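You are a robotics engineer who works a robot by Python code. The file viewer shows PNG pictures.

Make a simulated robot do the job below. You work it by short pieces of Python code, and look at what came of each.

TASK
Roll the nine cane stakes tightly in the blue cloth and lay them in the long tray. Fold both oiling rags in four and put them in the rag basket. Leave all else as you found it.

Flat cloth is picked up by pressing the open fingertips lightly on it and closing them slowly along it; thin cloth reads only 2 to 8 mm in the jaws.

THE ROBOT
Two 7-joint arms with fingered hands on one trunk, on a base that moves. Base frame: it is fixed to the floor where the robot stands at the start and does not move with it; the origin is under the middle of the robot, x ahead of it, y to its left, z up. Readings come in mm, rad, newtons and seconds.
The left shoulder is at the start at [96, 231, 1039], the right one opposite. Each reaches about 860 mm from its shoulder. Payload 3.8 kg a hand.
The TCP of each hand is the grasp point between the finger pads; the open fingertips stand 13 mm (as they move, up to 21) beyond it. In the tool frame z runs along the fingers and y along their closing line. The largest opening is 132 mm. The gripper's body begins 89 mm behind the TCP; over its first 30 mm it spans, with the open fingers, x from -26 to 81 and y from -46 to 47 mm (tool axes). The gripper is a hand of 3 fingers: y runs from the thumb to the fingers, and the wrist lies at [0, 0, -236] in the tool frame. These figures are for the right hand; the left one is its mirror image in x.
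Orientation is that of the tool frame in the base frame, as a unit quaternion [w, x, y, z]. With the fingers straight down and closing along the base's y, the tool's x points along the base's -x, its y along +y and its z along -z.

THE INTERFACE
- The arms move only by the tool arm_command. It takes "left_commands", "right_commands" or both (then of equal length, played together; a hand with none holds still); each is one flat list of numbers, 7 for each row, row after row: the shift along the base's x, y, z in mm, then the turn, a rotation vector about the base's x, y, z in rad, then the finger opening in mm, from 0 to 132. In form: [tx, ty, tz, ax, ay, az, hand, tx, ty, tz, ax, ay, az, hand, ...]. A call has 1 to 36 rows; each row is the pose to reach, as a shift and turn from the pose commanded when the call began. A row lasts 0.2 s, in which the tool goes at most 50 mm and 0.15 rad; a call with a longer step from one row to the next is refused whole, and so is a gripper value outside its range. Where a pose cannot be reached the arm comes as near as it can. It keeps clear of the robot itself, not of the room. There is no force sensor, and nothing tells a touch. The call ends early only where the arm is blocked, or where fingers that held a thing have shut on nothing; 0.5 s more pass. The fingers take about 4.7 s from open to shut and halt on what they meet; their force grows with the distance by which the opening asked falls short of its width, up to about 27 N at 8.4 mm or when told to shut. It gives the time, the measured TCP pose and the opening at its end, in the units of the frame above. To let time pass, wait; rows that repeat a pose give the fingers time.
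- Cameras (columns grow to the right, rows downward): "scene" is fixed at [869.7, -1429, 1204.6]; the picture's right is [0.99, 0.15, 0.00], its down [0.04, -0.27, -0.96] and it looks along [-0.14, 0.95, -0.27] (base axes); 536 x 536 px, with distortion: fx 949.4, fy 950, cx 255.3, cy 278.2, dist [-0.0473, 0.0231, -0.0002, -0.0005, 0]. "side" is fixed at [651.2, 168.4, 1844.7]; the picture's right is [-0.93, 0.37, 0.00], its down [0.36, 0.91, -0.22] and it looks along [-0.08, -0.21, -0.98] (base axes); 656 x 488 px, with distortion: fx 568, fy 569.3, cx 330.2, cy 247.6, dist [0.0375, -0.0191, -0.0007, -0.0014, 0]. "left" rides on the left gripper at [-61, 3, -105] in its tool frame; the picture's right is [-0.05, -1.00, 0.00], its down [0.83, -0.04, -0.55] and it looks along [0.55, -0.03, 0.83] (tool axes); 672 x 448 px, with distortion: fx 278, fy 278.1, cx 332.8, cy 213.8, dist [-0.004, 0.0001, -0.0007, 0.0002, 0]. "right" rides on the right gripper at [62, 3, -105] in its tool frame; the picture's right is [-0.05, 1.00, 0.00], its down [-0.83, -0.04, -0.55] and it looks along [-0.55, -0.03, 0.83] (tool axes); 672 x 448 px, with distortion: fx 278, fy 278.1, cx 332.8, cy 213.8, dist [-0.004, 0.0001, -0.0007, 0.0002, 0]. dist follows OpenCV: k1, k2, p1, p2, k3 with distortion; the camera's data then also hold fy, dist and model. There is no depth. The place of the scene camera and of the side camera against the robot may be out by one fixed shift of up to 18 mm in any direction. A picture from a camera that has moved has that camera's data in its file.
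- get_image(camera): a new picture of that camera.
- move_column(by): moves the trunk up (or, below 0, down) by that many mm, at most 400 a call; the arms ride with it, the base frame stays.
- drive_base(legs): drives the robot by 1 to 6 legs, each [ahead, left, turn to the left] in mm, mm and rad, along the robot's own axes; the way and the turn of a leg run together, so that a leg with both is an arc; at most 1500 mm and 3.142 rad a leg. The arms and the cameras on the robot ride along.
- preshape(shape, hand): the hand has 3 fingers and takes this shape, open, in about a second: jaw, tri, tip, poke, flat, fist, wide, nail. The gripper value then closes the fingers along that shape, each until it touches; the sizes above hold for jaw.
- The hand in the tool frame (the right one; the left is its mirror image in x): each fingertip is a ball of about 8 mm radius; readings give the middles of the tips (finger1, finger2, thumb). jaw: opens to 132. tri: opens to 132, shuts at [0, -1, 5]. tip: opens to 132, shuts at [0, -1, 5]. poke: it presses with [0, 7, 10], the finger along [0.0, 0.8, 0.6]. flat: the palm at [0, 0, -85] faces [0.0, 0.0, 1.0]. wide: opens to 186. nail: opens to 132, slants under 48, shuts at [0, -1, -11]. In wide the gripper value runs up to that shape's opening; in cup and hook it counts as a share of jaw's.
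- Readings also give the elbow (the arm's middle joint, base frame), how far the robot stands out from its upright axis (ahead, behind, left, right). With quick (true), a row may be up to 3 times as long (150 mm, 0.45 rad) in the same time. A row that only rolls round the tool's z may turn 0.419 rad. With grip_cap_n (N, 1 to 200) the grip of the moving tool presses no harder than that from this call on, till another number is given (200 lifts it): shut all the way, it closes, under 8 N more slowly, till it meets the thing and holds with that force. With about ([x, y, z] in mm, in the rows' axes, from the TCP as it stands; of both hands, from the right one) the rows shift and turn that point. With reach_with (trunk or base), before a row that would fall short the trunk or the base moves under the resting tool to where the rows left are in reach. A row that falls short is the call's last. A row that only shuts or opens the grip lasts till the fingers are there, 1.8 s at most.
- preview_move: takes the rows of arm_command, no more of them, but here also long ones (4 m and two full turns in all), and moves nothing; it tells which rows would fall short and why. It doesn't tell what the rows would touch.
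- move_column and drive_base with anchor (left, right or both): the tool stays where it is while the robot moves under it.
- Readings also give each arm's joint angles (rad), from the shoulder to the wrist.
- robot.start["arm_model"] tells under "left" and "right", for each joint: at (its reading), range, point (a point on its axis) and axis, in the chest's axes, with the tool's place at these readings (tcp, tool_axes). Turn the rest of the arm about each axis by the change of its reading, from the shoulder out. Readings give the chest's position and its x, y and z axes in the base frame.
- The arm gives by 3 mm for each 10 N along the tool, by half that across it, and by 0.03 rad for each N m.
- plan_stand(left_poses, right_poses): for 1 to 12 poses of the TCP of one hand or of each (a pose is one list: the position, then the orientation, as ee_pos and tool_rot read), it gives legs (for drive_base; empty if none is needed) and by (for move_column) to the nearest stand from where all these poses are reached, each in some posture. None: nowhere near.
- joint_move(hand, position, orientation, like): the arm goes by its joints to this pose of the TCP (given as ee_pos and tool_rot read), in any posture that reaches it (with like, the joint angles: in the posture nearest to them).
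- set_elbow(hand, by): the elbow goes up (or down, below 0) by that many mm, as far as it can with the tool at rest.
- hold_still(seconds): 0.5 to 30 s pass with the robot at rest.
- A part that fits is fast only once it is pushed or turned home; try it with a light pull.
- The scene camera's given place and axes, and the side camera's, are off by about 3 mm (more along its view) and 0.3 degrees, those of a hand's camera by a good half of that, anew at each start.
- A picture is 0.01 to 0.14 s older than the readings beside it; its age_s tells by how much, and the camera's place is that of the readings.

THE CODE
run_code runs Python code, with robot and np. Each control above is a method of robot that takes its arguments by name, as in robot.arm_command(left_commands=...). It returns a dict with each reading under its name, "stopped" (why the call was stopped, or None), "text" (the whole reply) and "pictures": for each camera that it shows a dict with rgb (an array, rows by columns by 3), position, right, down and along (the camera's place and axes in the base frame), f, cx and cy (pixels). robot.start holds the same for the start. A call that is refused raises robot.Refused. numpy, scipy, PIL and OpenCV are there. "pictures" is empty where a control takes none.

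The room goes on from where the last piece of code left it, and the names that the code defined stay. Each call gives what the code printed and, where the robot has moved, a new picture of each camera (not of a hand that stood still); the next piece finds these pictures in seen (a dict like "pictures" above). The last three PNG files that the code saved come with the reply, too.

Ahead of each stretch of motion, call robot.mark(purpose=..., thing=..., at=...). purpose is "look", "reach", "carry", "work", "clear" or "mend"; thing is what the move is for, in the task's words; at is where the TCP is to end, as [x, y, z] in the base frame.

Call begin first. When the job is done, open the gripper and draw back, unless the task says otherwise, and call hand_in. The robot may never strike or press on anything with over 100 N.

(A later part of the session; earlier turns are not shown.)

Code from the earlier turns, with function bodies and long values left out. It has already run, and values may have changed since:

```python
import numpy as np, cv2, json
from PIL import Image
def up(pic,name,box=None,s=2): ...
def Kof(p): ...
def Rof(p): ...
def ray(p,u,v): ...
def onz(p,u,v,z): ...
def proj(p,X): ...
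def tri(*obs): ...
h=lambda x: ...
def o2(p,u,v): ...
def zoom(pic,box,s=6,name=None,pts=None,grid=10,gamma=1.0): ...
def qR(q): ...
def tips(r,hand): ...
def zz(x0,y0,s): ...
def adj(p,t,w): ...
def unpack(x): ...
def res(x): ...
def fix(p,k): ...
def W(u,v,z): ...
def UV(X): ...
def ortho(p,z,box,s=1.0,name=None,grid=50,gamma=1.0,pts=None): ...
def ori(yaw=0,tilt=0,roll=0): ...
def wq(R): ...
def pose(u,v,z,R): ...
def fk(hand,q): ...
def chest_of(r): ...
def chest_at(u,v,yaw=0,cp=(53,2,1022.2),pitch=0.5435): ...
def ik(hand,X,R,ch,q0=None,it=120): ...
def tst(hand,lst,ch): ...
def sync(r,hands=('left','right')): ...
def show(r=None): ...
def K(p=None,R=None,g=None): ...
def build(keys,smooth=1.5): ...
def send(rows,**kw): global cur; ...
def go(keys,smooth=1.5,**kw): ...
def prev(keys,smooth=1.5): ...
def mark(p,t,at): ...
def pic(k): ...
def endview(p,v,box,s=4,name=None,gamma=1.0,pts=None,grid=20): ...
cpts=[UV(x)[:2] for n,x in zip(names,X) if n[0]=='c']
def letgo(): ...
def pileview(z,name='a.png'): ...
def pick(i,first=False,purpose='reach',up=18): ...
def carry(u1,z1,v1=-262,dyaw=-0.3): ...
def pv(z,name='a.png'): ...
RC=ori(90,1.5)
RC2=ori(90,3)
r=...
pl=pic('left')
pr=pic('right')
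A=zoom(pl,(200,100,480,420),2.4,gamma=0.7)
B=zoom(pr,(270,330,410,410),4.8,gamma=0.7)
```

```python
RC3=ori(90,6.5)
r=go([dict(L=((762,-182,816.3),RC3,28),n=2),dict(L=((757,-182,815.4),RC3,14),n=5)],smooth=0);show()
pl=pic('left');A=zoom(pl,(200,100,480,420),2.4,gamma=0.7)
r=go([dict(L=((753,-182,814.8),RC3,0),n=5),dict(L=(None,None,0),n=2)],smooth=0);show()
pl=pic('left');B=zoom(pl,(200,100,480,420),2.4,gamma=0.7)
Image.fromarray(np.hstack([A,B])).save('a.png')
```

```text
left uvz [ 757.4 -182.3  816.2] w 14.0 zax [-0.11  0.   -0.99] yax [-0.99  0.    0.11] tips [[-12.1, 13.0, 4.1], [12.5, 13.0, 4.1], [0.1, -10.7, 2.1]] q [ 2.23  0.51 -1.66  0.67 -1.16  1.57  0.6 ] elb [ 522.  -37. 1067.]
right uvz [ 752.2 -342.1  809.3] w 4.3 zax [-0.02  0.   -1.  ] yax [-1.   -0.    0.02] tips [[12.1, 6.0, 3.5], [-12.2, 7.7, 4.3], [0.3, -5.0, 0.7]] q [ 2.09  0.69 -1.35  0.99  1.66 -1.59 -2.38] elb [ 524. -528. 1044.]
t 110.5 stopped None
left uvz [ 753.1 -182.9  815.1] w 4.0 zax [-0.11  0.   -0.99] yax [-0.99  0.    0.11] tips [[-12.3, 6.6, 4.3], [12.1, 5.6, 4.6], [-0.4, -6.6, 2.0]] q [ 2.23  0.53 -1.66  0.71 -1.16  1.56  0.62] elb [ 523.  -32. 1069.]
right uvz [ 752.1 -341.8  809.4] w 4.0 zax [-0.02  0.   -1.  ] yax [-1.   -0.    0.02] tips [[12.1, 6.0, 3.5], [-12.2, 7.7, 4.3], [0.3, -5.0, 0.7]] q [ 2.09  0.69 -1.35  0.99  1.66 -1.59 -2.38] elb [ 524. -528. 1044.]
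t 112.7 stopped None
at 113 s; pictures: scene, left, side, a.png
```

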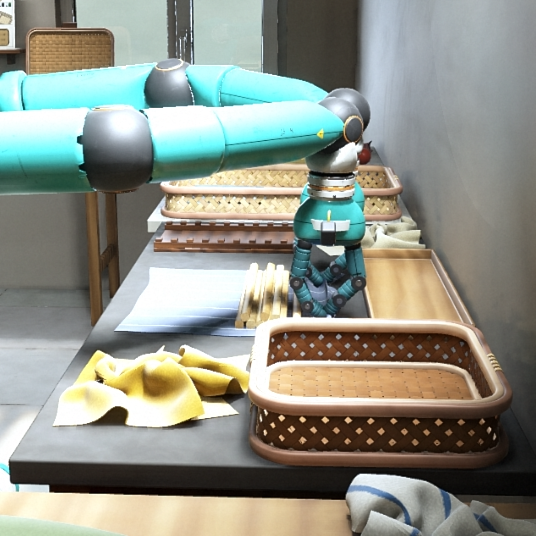

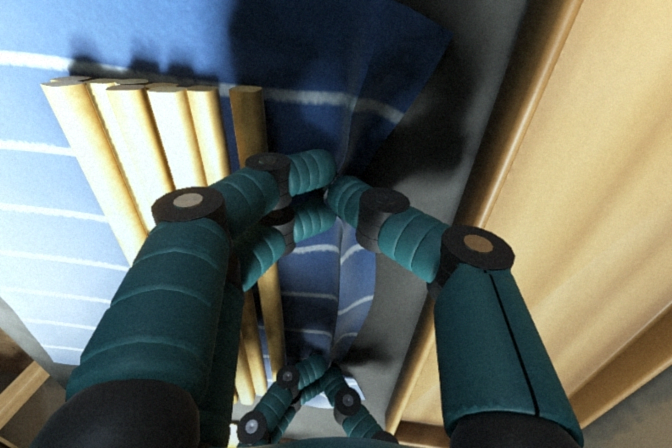

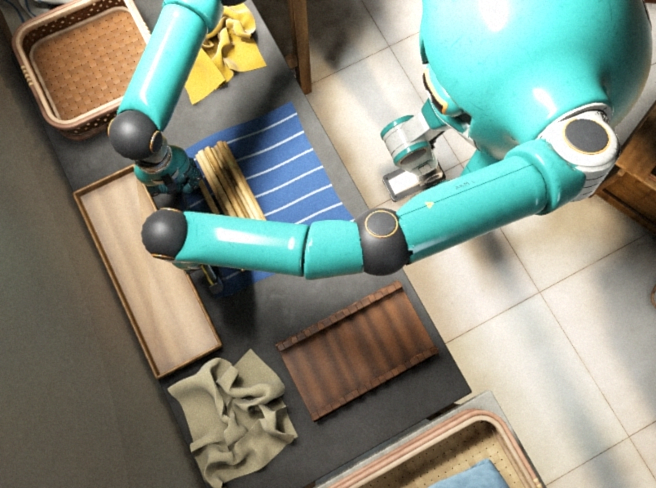

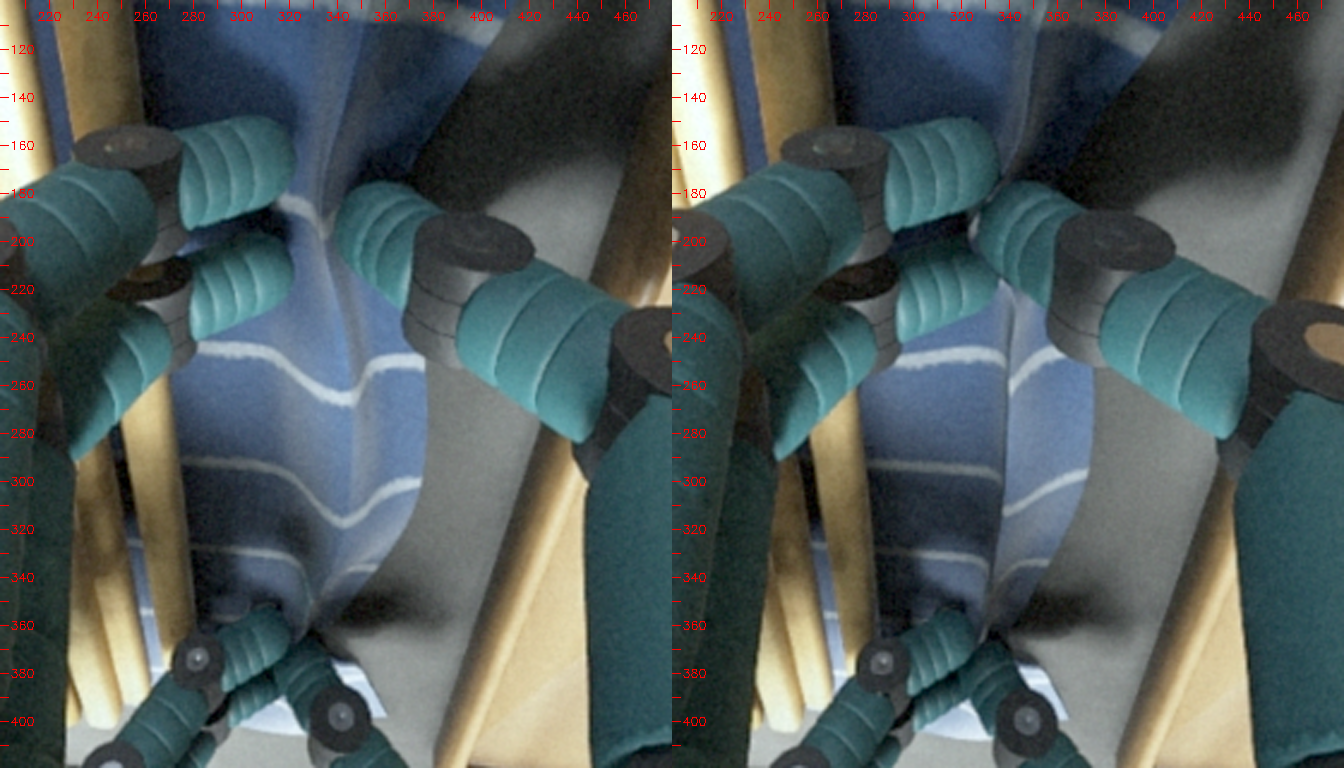

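```python
def both(u,h,tilt,g,dv=80,vc=-262,**kw):
    return dict(L=((u+0.5,vc+dv,804.5+h),ori(90,tilt),g),R=((u,vc-dv,800+h),ori(90,tilt),g),**kw)
def look(v=-385,box=(600,780,790,900)):
    ps=pic('scene');endview(ps,v,box,6,'a.png',grid=10,gamma=1.0)
    pl=pic('left');pr=pic('right')
    Image.fromarray(np.hstack([zoom(pl,(100,0,560,448),1.6,gamma=0.8,grid=0),zoom(pr,(110,0,570,448),1.6,gamma=0.8,grid=0)])).save('b.png')
mark('work','blue cloth',(706,-262,866))
r=go([both(748,22,2,0,v=7),both(735,38,0,0,v=9),both(716,52,-4,0,v=8),both(706,63,-6,0,v=5)],smooth=1);show();look()
```

```text
left uvz [ 707.  -182.5  867.1] w 3.6 zax [ 0.1   0.   -0.99] yax [-0.99  0.   -0.1 ] tips [[-12.3, 6.6, 4.3], [12.1, 5.6, 4.6], [-0.4, -6.6, 2.0]] q [ 2.4   0.83 -1.72  1.39 -1.26  1.35  1.01] elb [ 499.   50. 1139.]
right uvz [ 706.1 -341.8  863. ] w 4.0 zax [ 0.1   0.   -0.99] yax [-0.99 -0.   -0.1 ] tips [[12.1, 6.0, 3.5], [-12.2, 7.7, 4.3], [0.3, -5.0, 0.7]] q [ 2.14  0.89 -1.33  1.45  1.63 -1.57 -2.11] elb [ 507. -585. 1079.]
t 115.4 stopped None
at 116 s; pictures: scene, right, left, side, a.png, b.png
```

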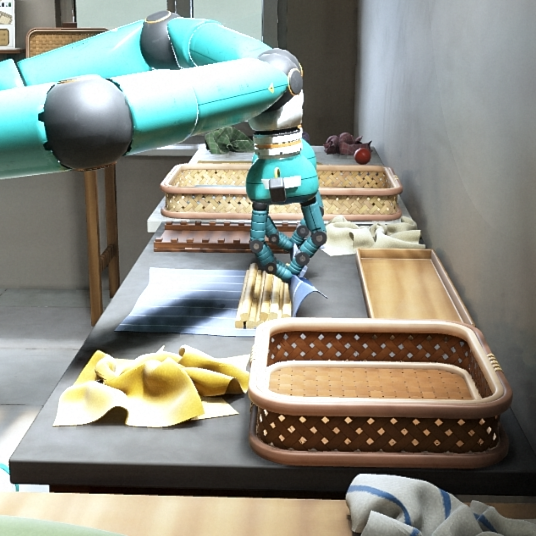

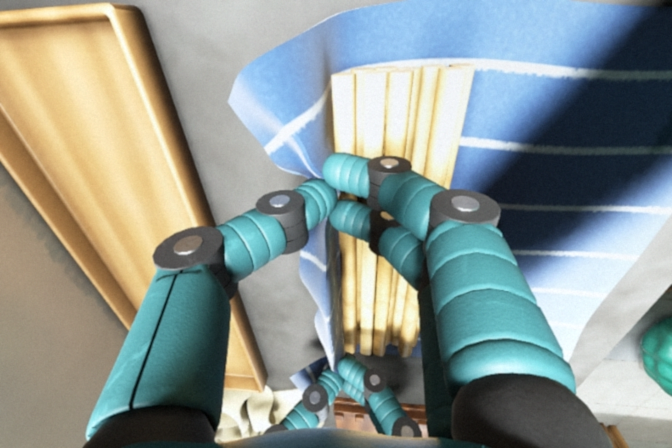

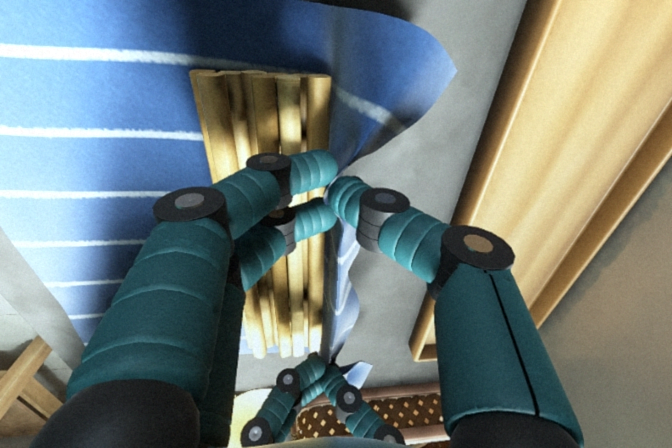

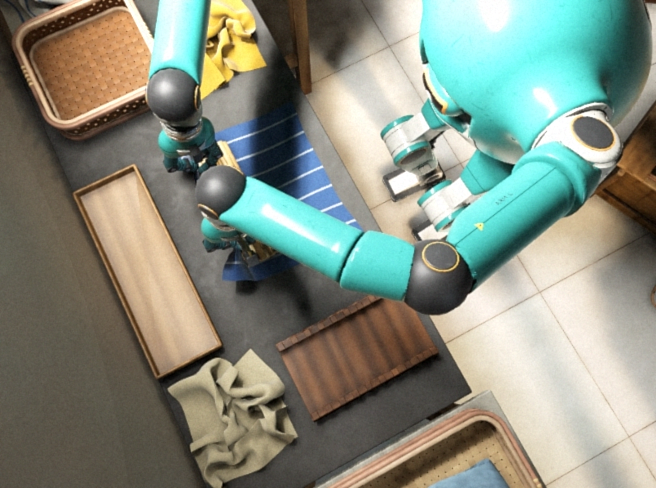

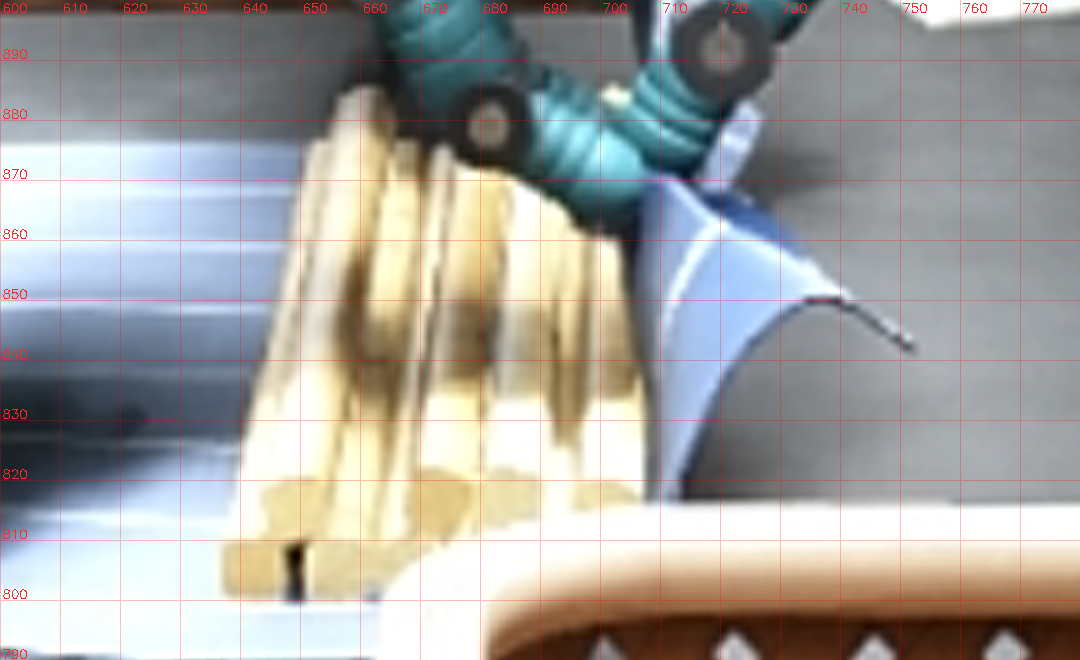

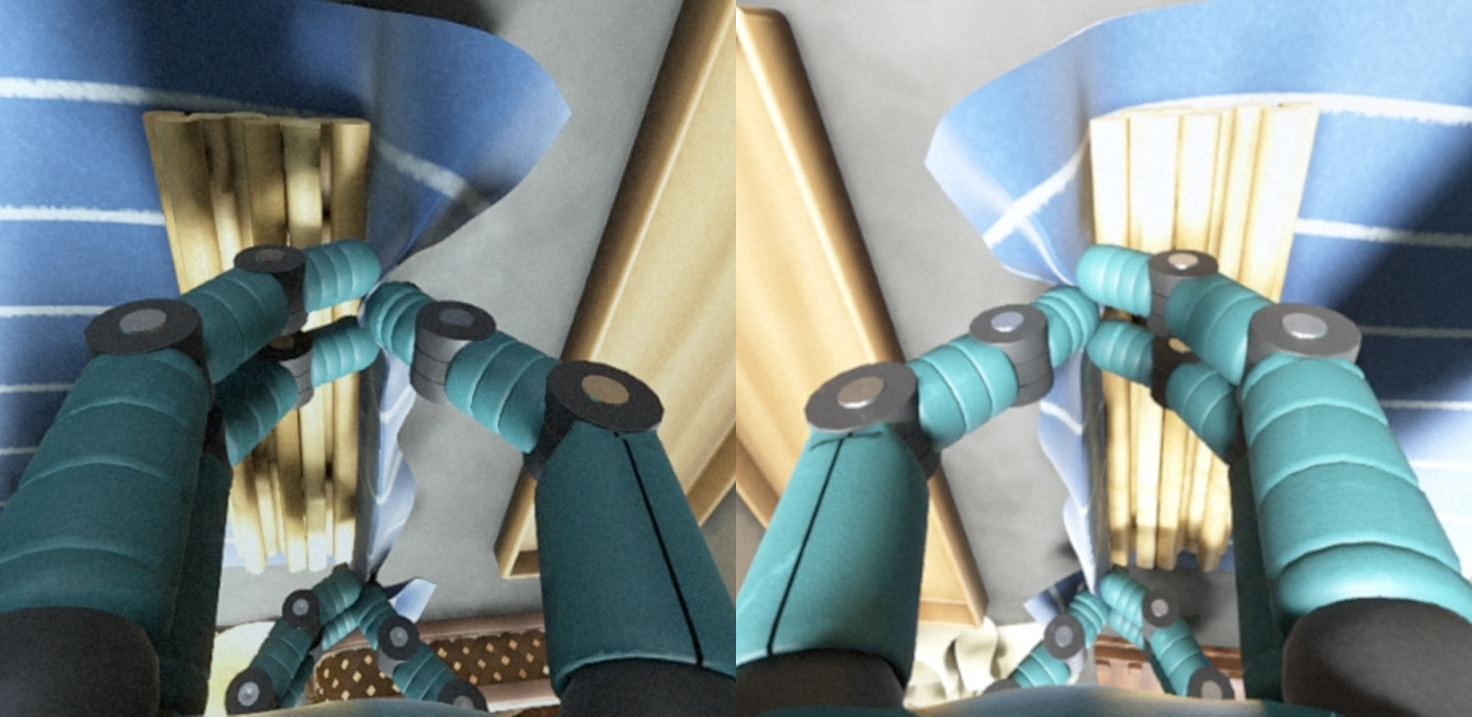

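```python
mark('work','blue cloth',(625,-262,855))
r=go([both(690,70,-12,0,v=7),both(660,70,-20,0,v=8),both(628,56,-30,0,v=8)],smooth=1);show();look(box=(570,750,790,900))
```

```text
left uvz [ 628.8 -183.   861.1] w 3.6 zax [ 0.5   0.   -0.87] yax [-0.87  0.   -0.5 ] tips [[-12.3, 6.6, 4.3], [12.1, 5.6, 4.6], [-0.4, -6.6, 2.0]] q [ 2.53  0.98 -1.83  2.13 -1.83  1.2   1.74] elb [ 470.   92. 1177.]
right uvz [ 627.7 -341.5  856.2] w 1.4 zax [ 0.5   0.   -0.87] yax [-0.87 -0.   -0.5 ] tips [[12.1, 6.0, 3.5], [-11.5, 8.1, 4.4], [0.1, -4.2, 1.8]] q [ 2.13  1.08 -1.38  2.18  1.19 -1.48 -1.52] elb [ 482. -639. 1086.]
t 118.3 stopped None
at 119 s; pictures: scene, right, left, side, a.png, b.png
```

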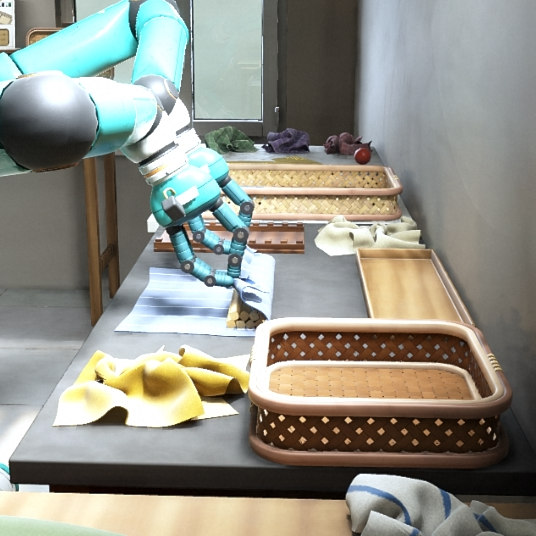

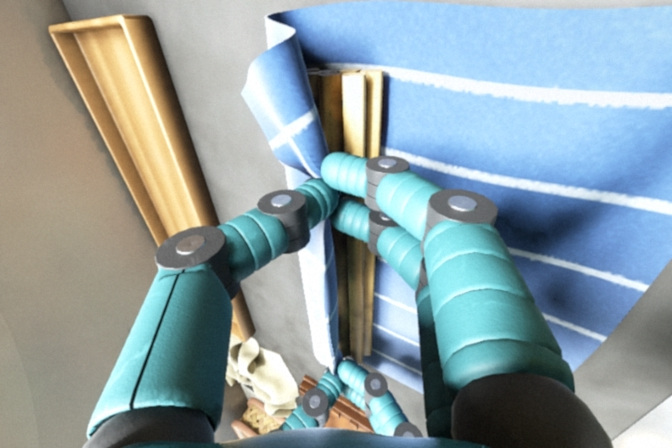

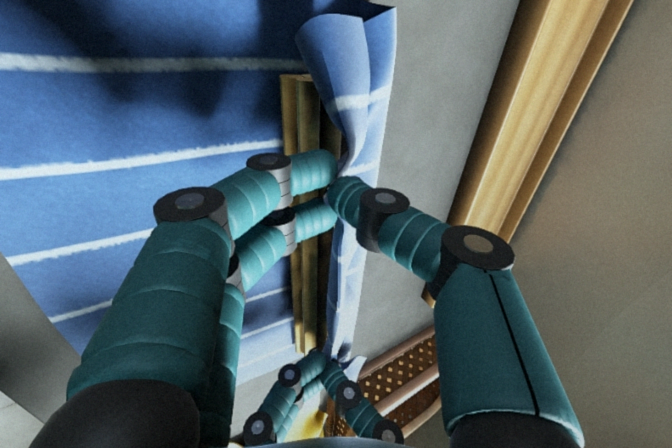

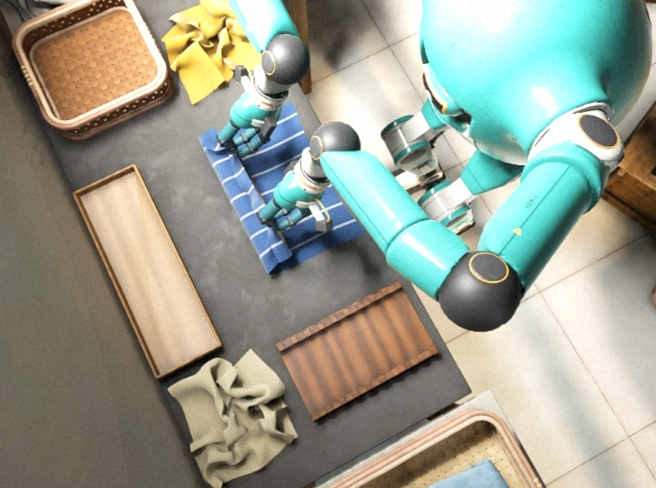

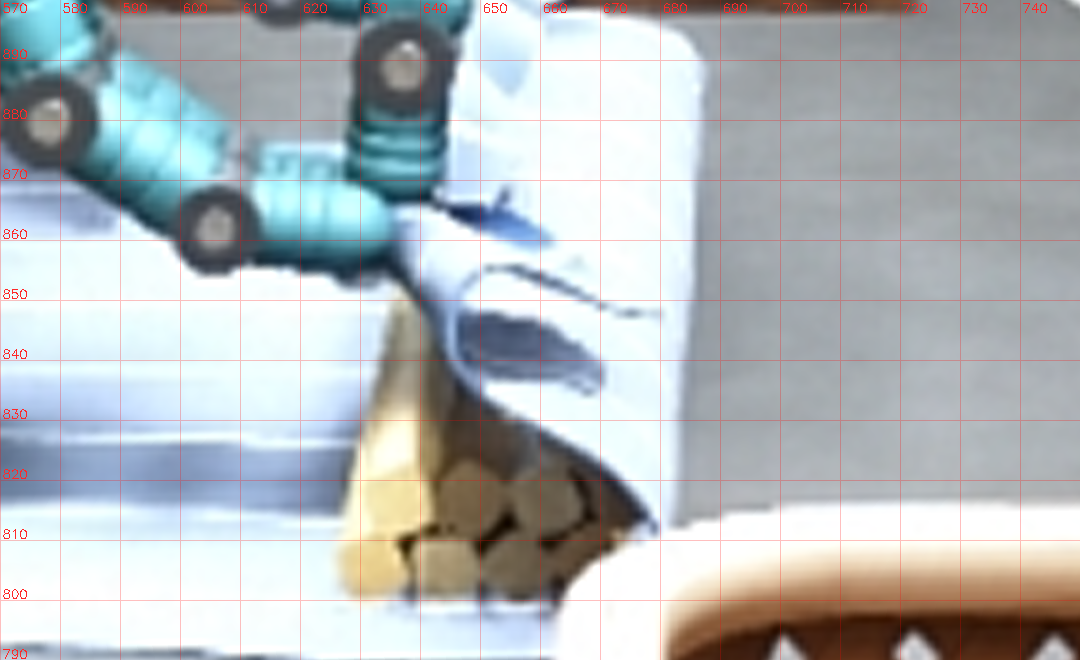

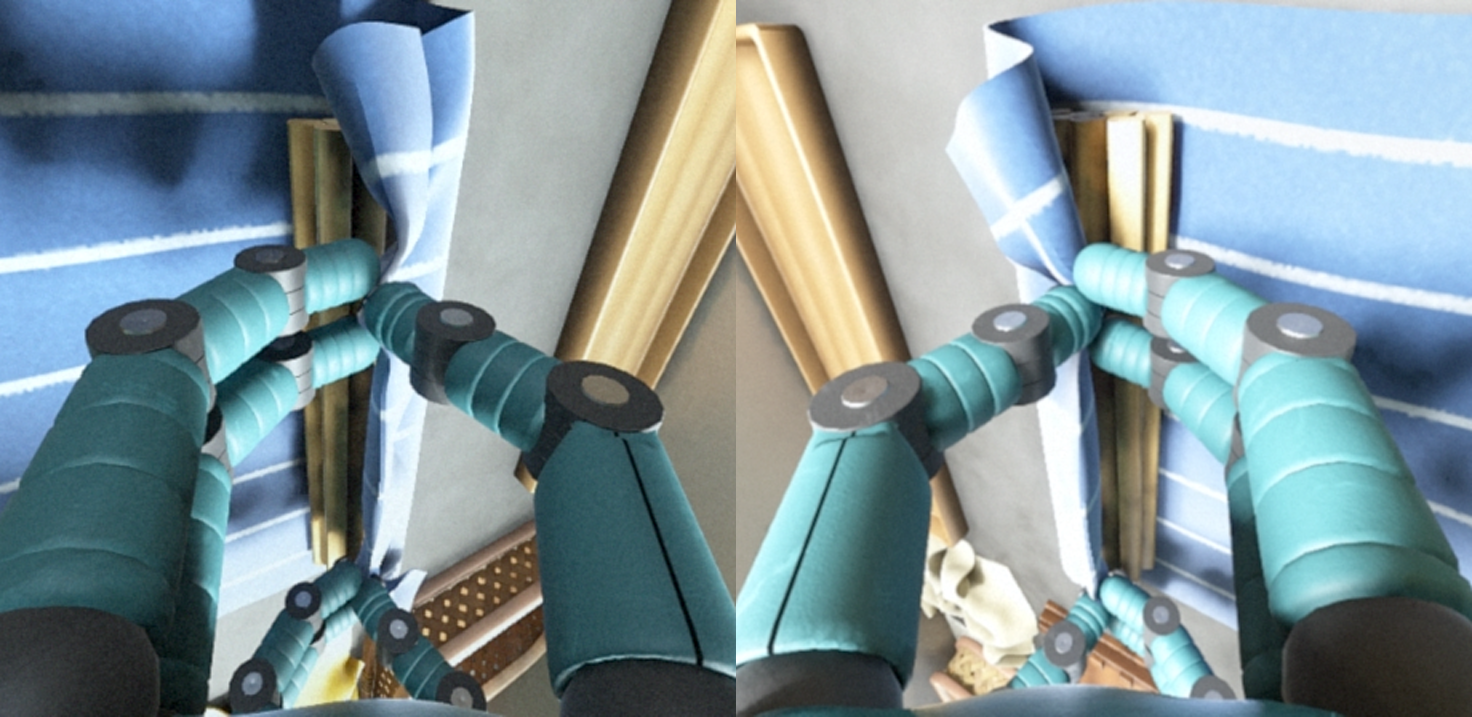

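```python
mark('work','blue cloth',(598,-262,825))
r=go([both(610,44,-30,0,v=8),both(599,24,-28,0,v=7)],smooth=1);show();look(box=(560,720,790,890))
```

```text
left uvz [ 600.3 -182.4  828.6] w 3.6 zax [ 0.47  0.   -0.88] yax [-0.88  0.   -0.47] tips [[-12.3, 6.6, 4.3], [12.1, 5.6, 4.6], [-0.4, -6.6, 2.0]] q [ 2.49  0.96 -1.85  2.21 -1.89  1.2   1.86] elb [ 477.   87. 1165.]
right uvz [ 598.5 -341.9  823.8] w 1.1 zax [ 0.47  0.   -0.88] yax [-0.88 -0.   -0.47] tips [[12.1, 6.0, 3.5], [-11.5, 8.1, 4.4], [0.1, -4.2, 1.8]] q [ 2.08  1.06 -1.4   2.26  1.15 -1.49 -1.44] elb [ 485. -639. 1070.]
t 120.9 stopped None
at 121 s; pictures: scene, right, left, side, a.png, b.png
```

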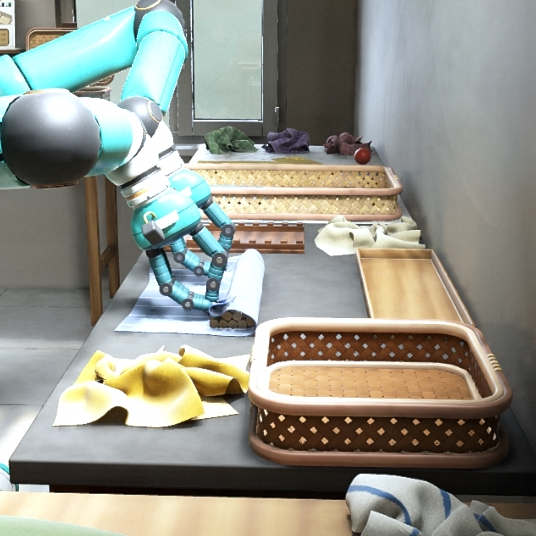

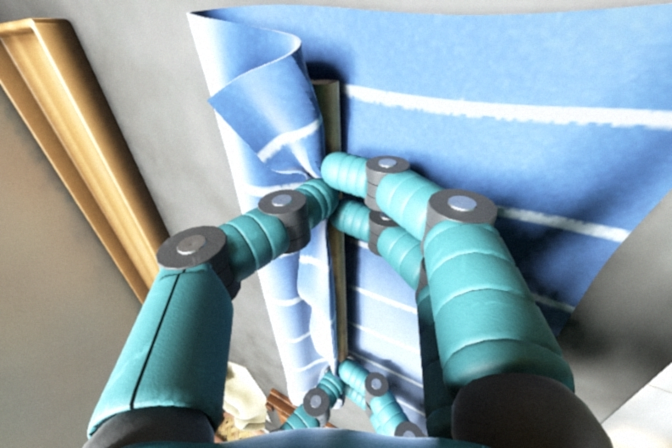

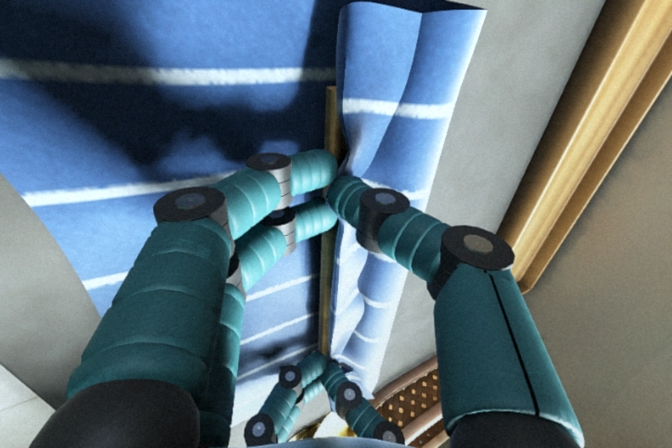

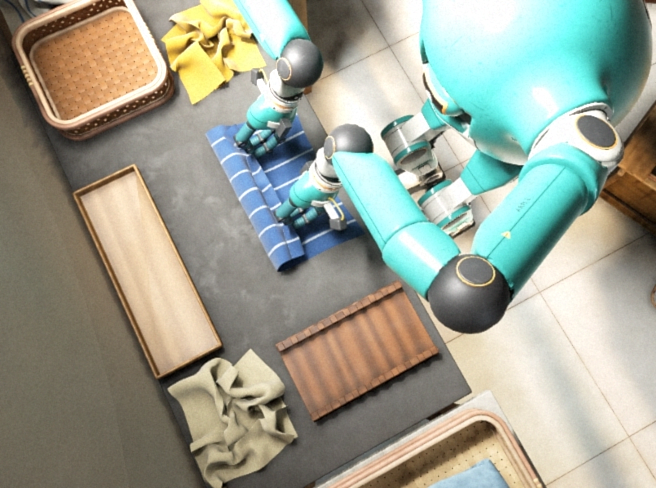

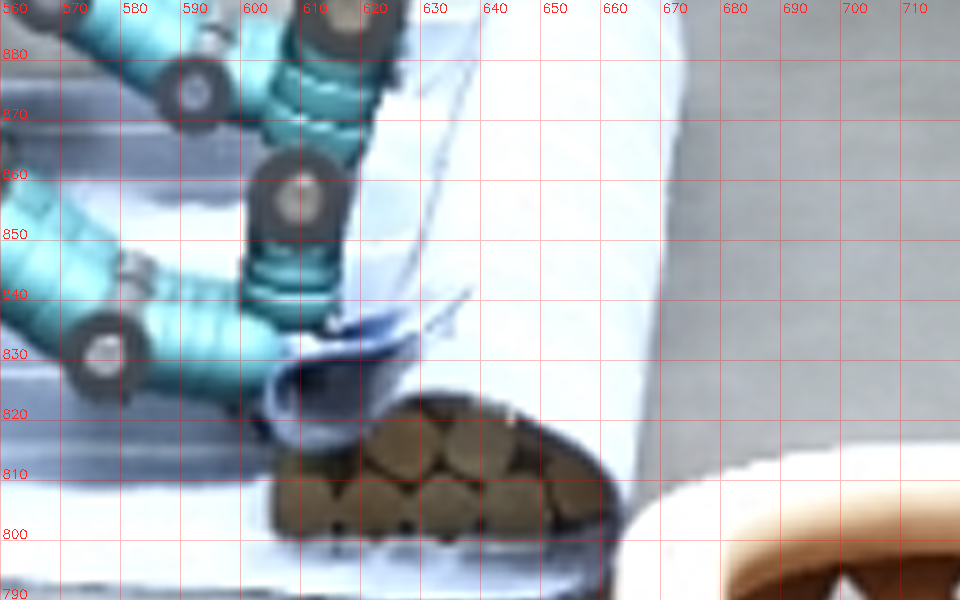

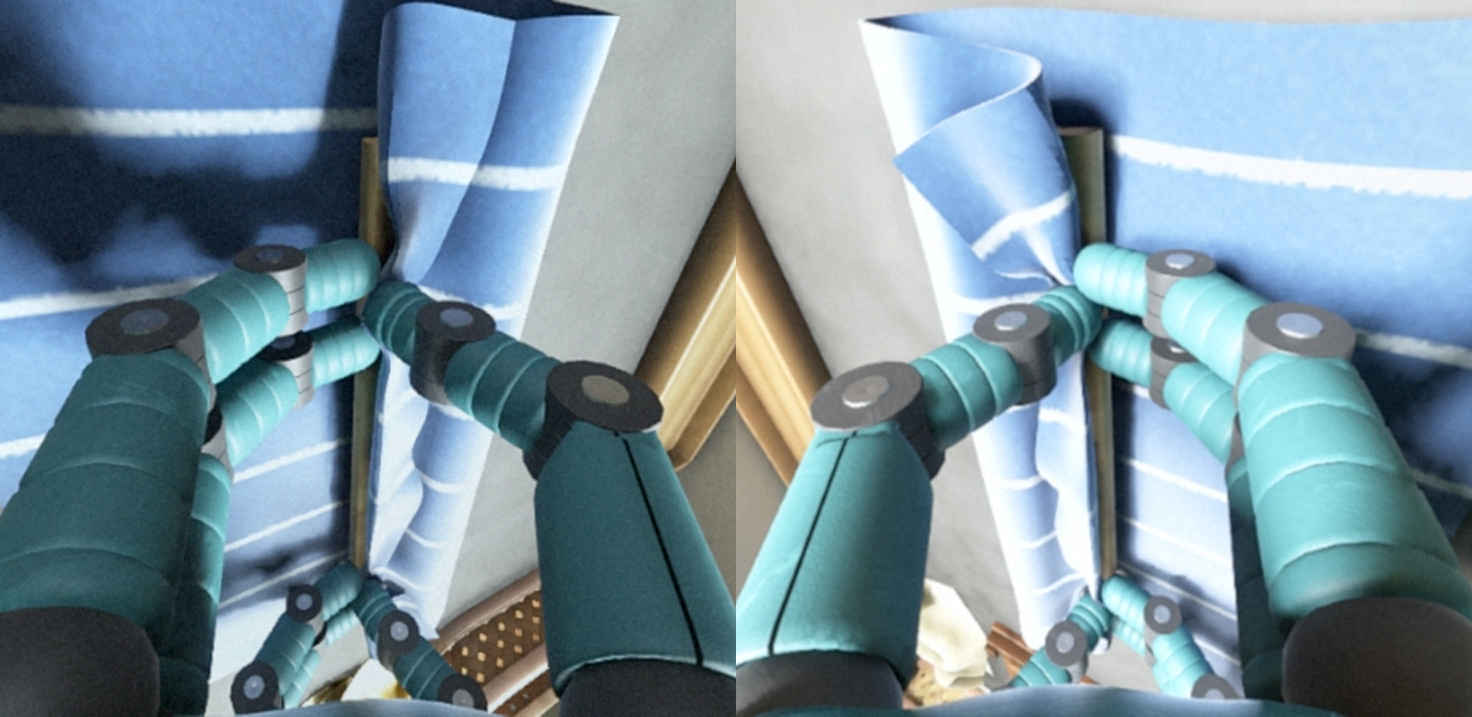

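```python
mark('clear','blue cloth',(585,-262,865))
r=go([both(596,28,-28,14,n=3),both(578,40,-24,30,n=3),both(582,66,-12,56,n=5)],smooth=1);show();look(box=(540,720,790,890))
```

```text
left uvz [ 583.2 -182.6  870.5] w 54.4 zax [ 0.21 -0.   -0.98] yax [-0.98  0.   -0.21] tips [[-11.6, 34.7, 5.6], [12.4, 35.0, 4.8], [-0.1, -35.9, 3.0]] q [ 2.53  1.01 -1.75  2.03 -1.41  1.24  1.49] elb [ 465.   99. 1180.]
right uvz [ 582.2 -342.   865.9] w 55.1 zax [ 0.21 -0.   -0.98] yax [-0.98 -0.   -0.21] tips [[12.3, 34.4, 5.1], [-12.0, 34.1, 5.3], [-0.3, -37.4, 4.5]] q [ 2.14  1.07 -1.3   2.08  1.57 -1.55 -1.65] elb [ 482. -637. 1093.]
t 123.7 stopped None
at 124 s; pictures: scene, right, left, side, a.png, b.png
```

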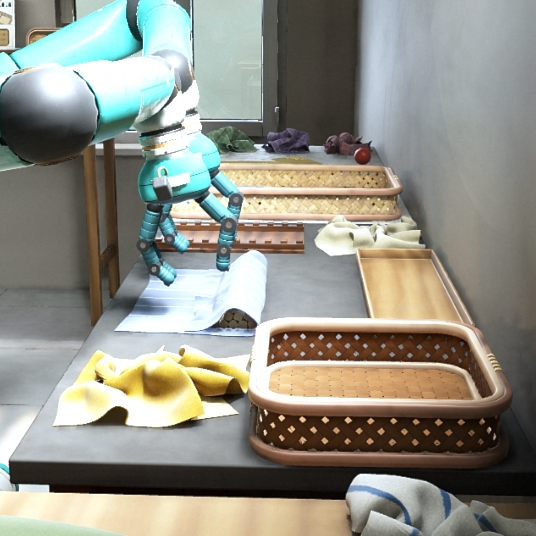

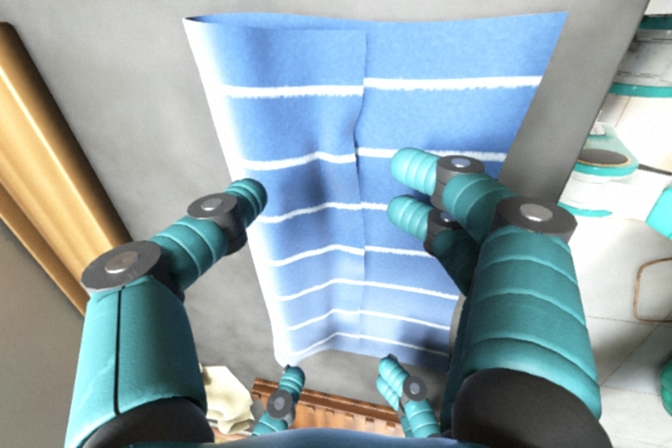

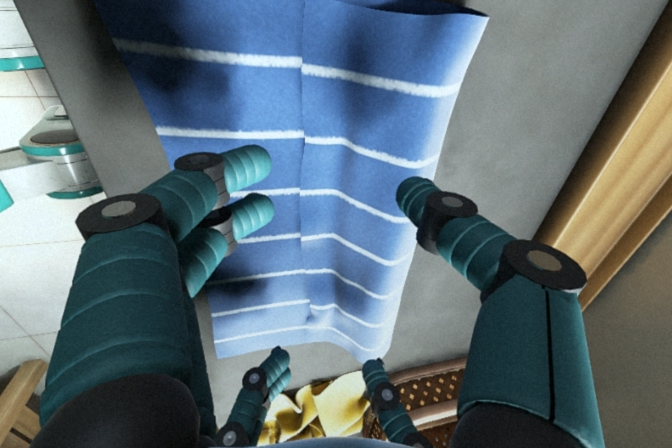

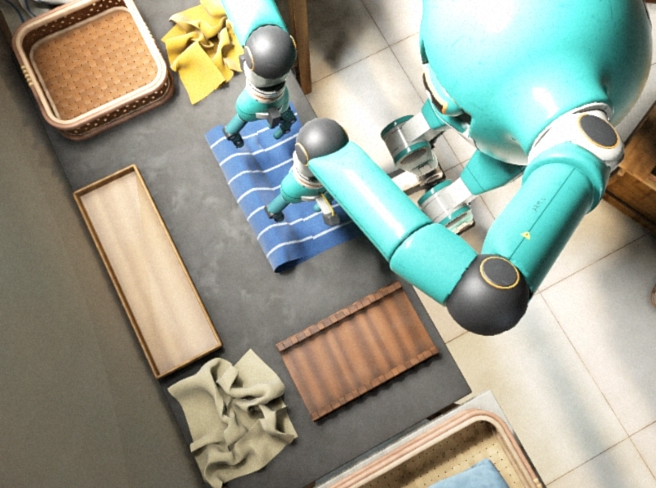

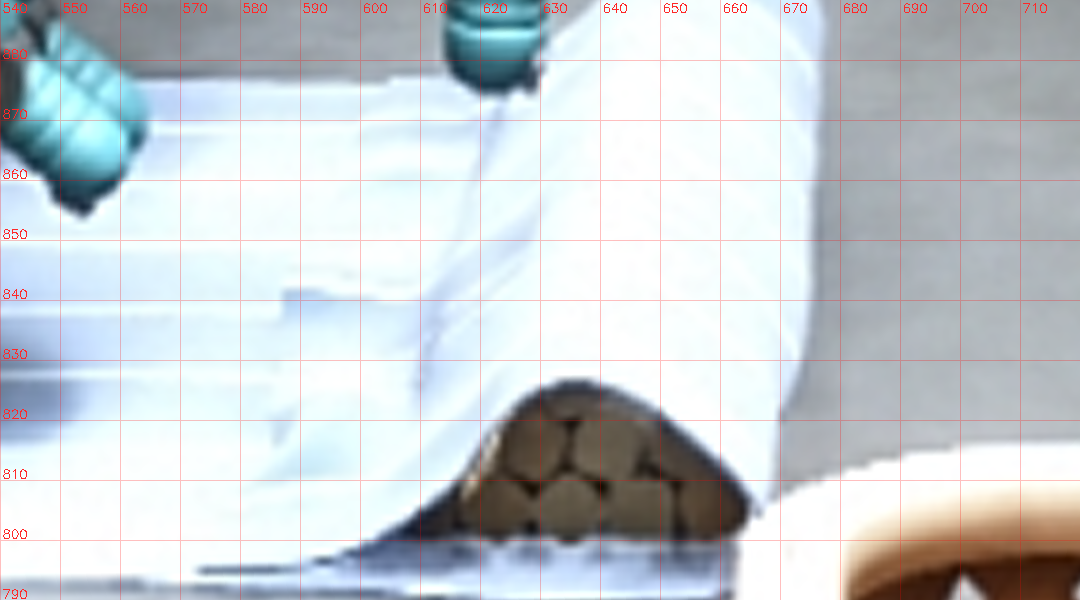

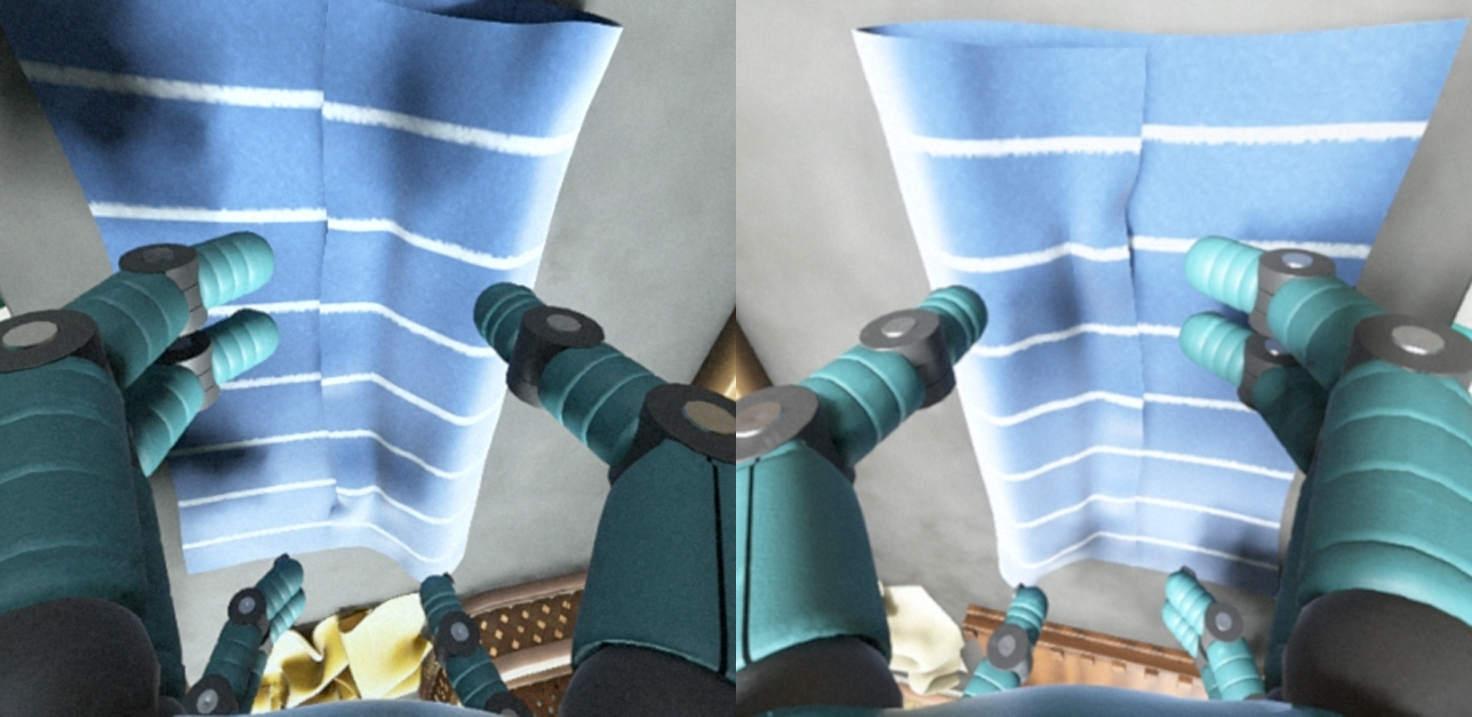

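```python
pl=pic('left');pr=pic('right');psd=pic('side')
A=ortho(pl,802,(470,700,-430,-90),3,grid=20);B=ortho(pr,802,(470,700,-430,-90),3,grid=20)
Image.fromarray(np.vstack([A,B])).save('a.png')
# stripe profiles: intersect rays with the stripe's own vertical plane
Image.fromarray(np.vstack([endview(pl,-262,(560,690,790,850),8,grid=10),endview(pr,-262,(560,690,790,850),8,grid=10)])).save('b.png')
ortho(psd,815,(470,830,-480,-50),2.6,'c.png',grid=20)
```

```text
at 124 s; pictures: a.png, b.png, c.png
```

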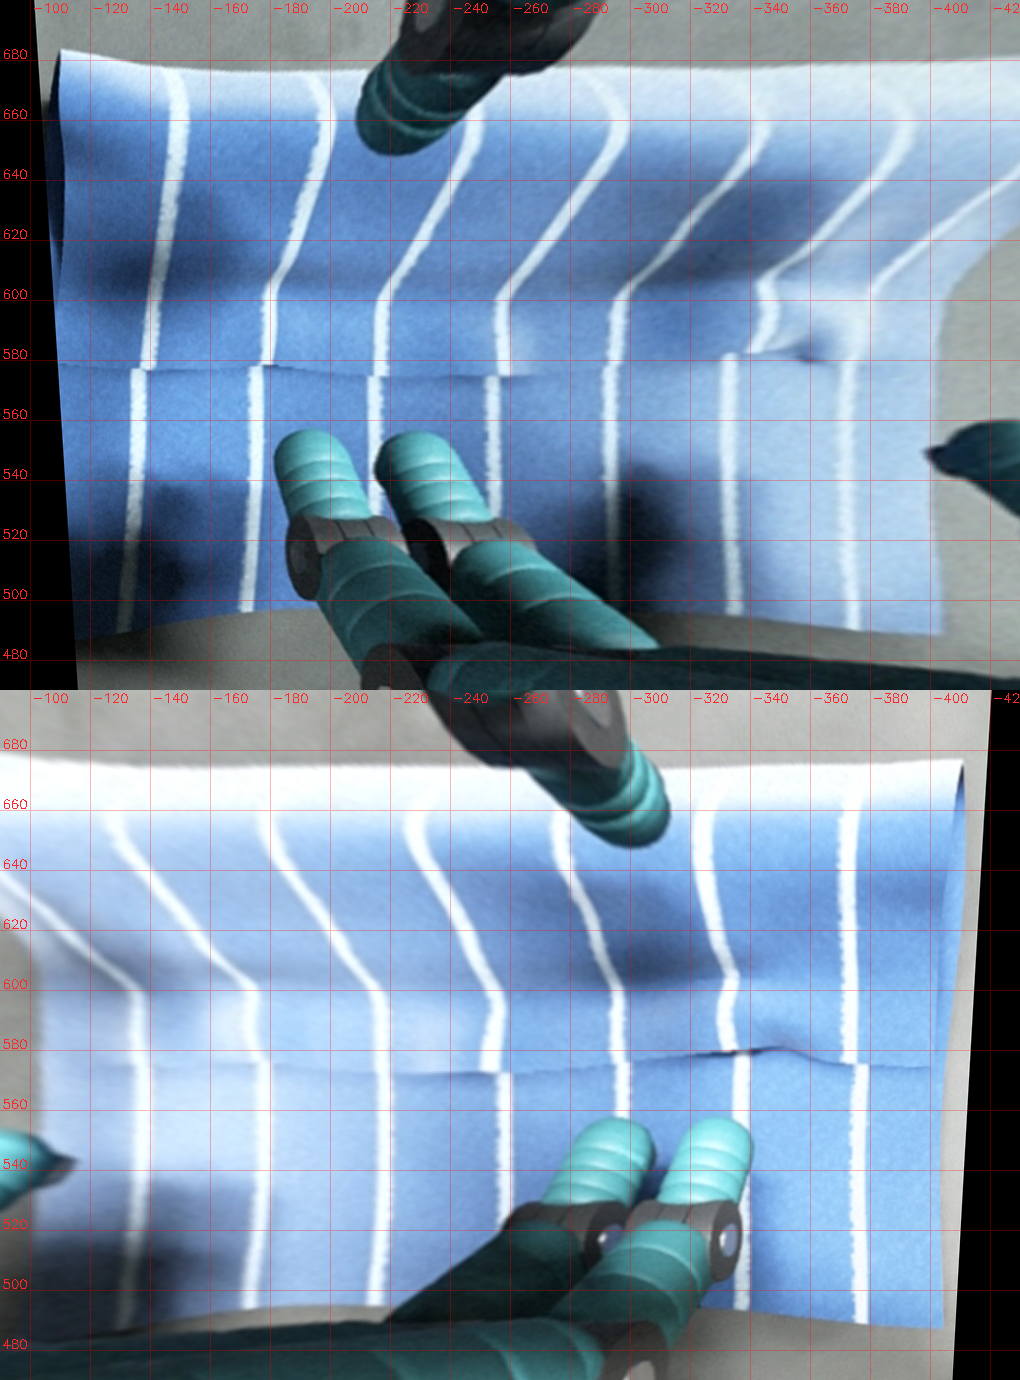

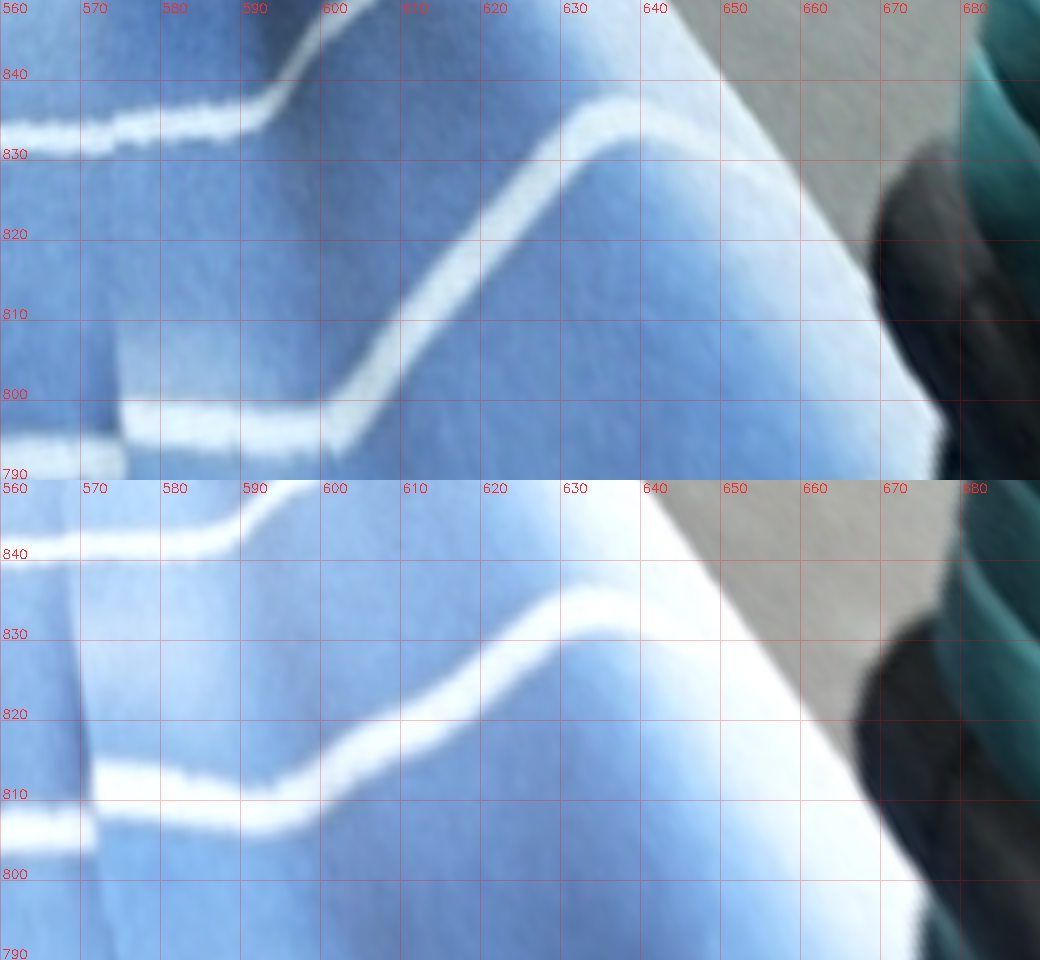

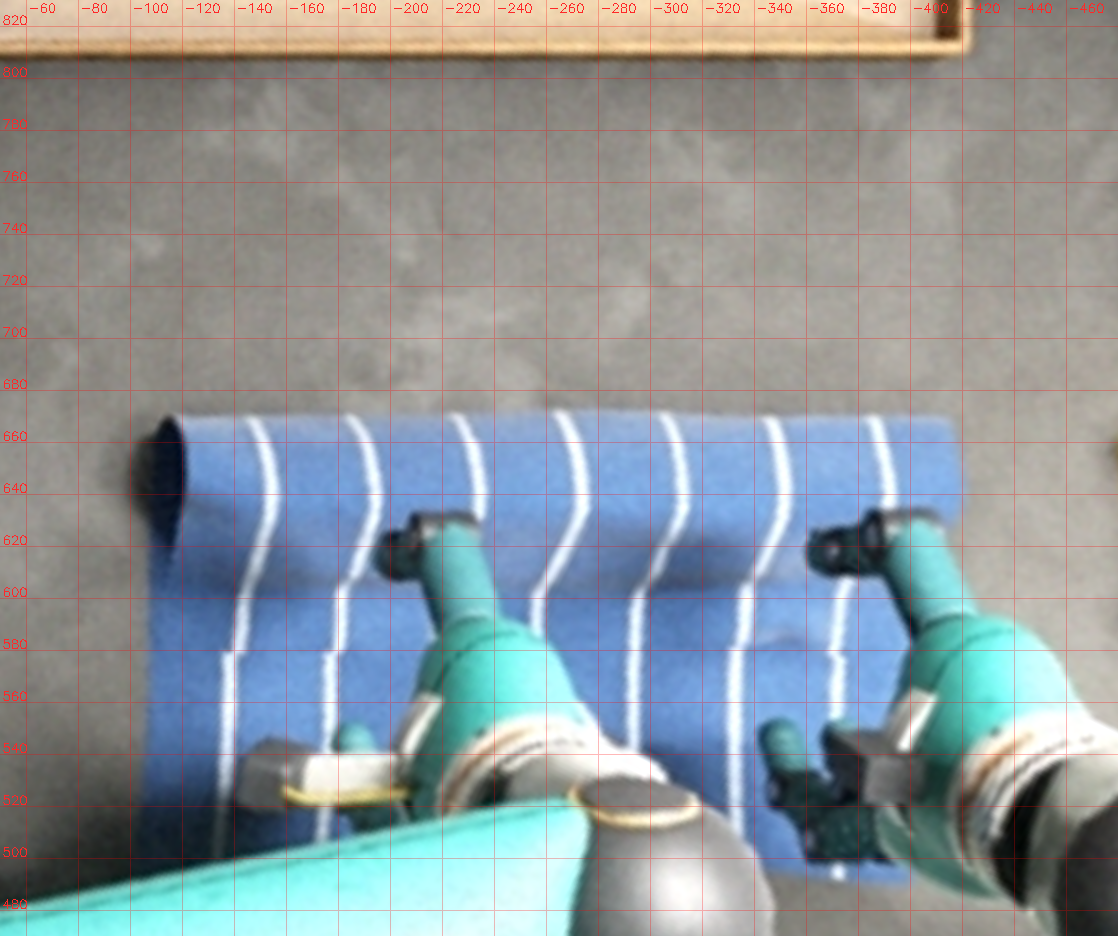

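```python
ZL,ZR=2.0,-2.0
def both(u,z,tilt,g,dv=75,vc=-261,**kw):
    return dict(L=((u+1,vc+dv,z+ZL),ori(90,tilt),g),R=((u,vc-dv,z+ZR),ori(90,tilt),g),**kw)
mark('reach','blue cloth roll',(636,-261,818))
r=go([both(625,864,-2,70,n=3),both(636,846,1,76,n=2),both(636,826,1,76,v=9),both(636,818,1,76,v=4)],smooth=1);show();look(box=(560,720,790,890))
```

```text
left uvz [ 637.5 -186.5  820.5] w 74.9 zax [-0.01 -0.   -1.  ] yax [-1.    0.    0.01] tips [[-11.3, 45.1, 6.0], [12.2, 44.3, 5.4], [-0.2, -47.5, 4.0]] q [ 2.37  0.87 -1.76  1.61 -1.22  1.29  1.14] elb [ 498.   66. 1131.]
right uvz [ 635.6 -335.7  816.4] w 75.2 zax [-0.02  0.   -1.  ] yax [-1.   -0.    0.02] tips [[12.2, 44.5, 4.3], [-11.9, 45.5, 5.5], [0.3, -46.8, 3.8]] q [ 2.06  0.93 -1.34  1.66  1.68 -1.55 -1.96] elb [ 503. -602. 1058.]
t 126.1 stopped None
at 126 s; pictures: scene, right, left, side, a.png, b.png
```

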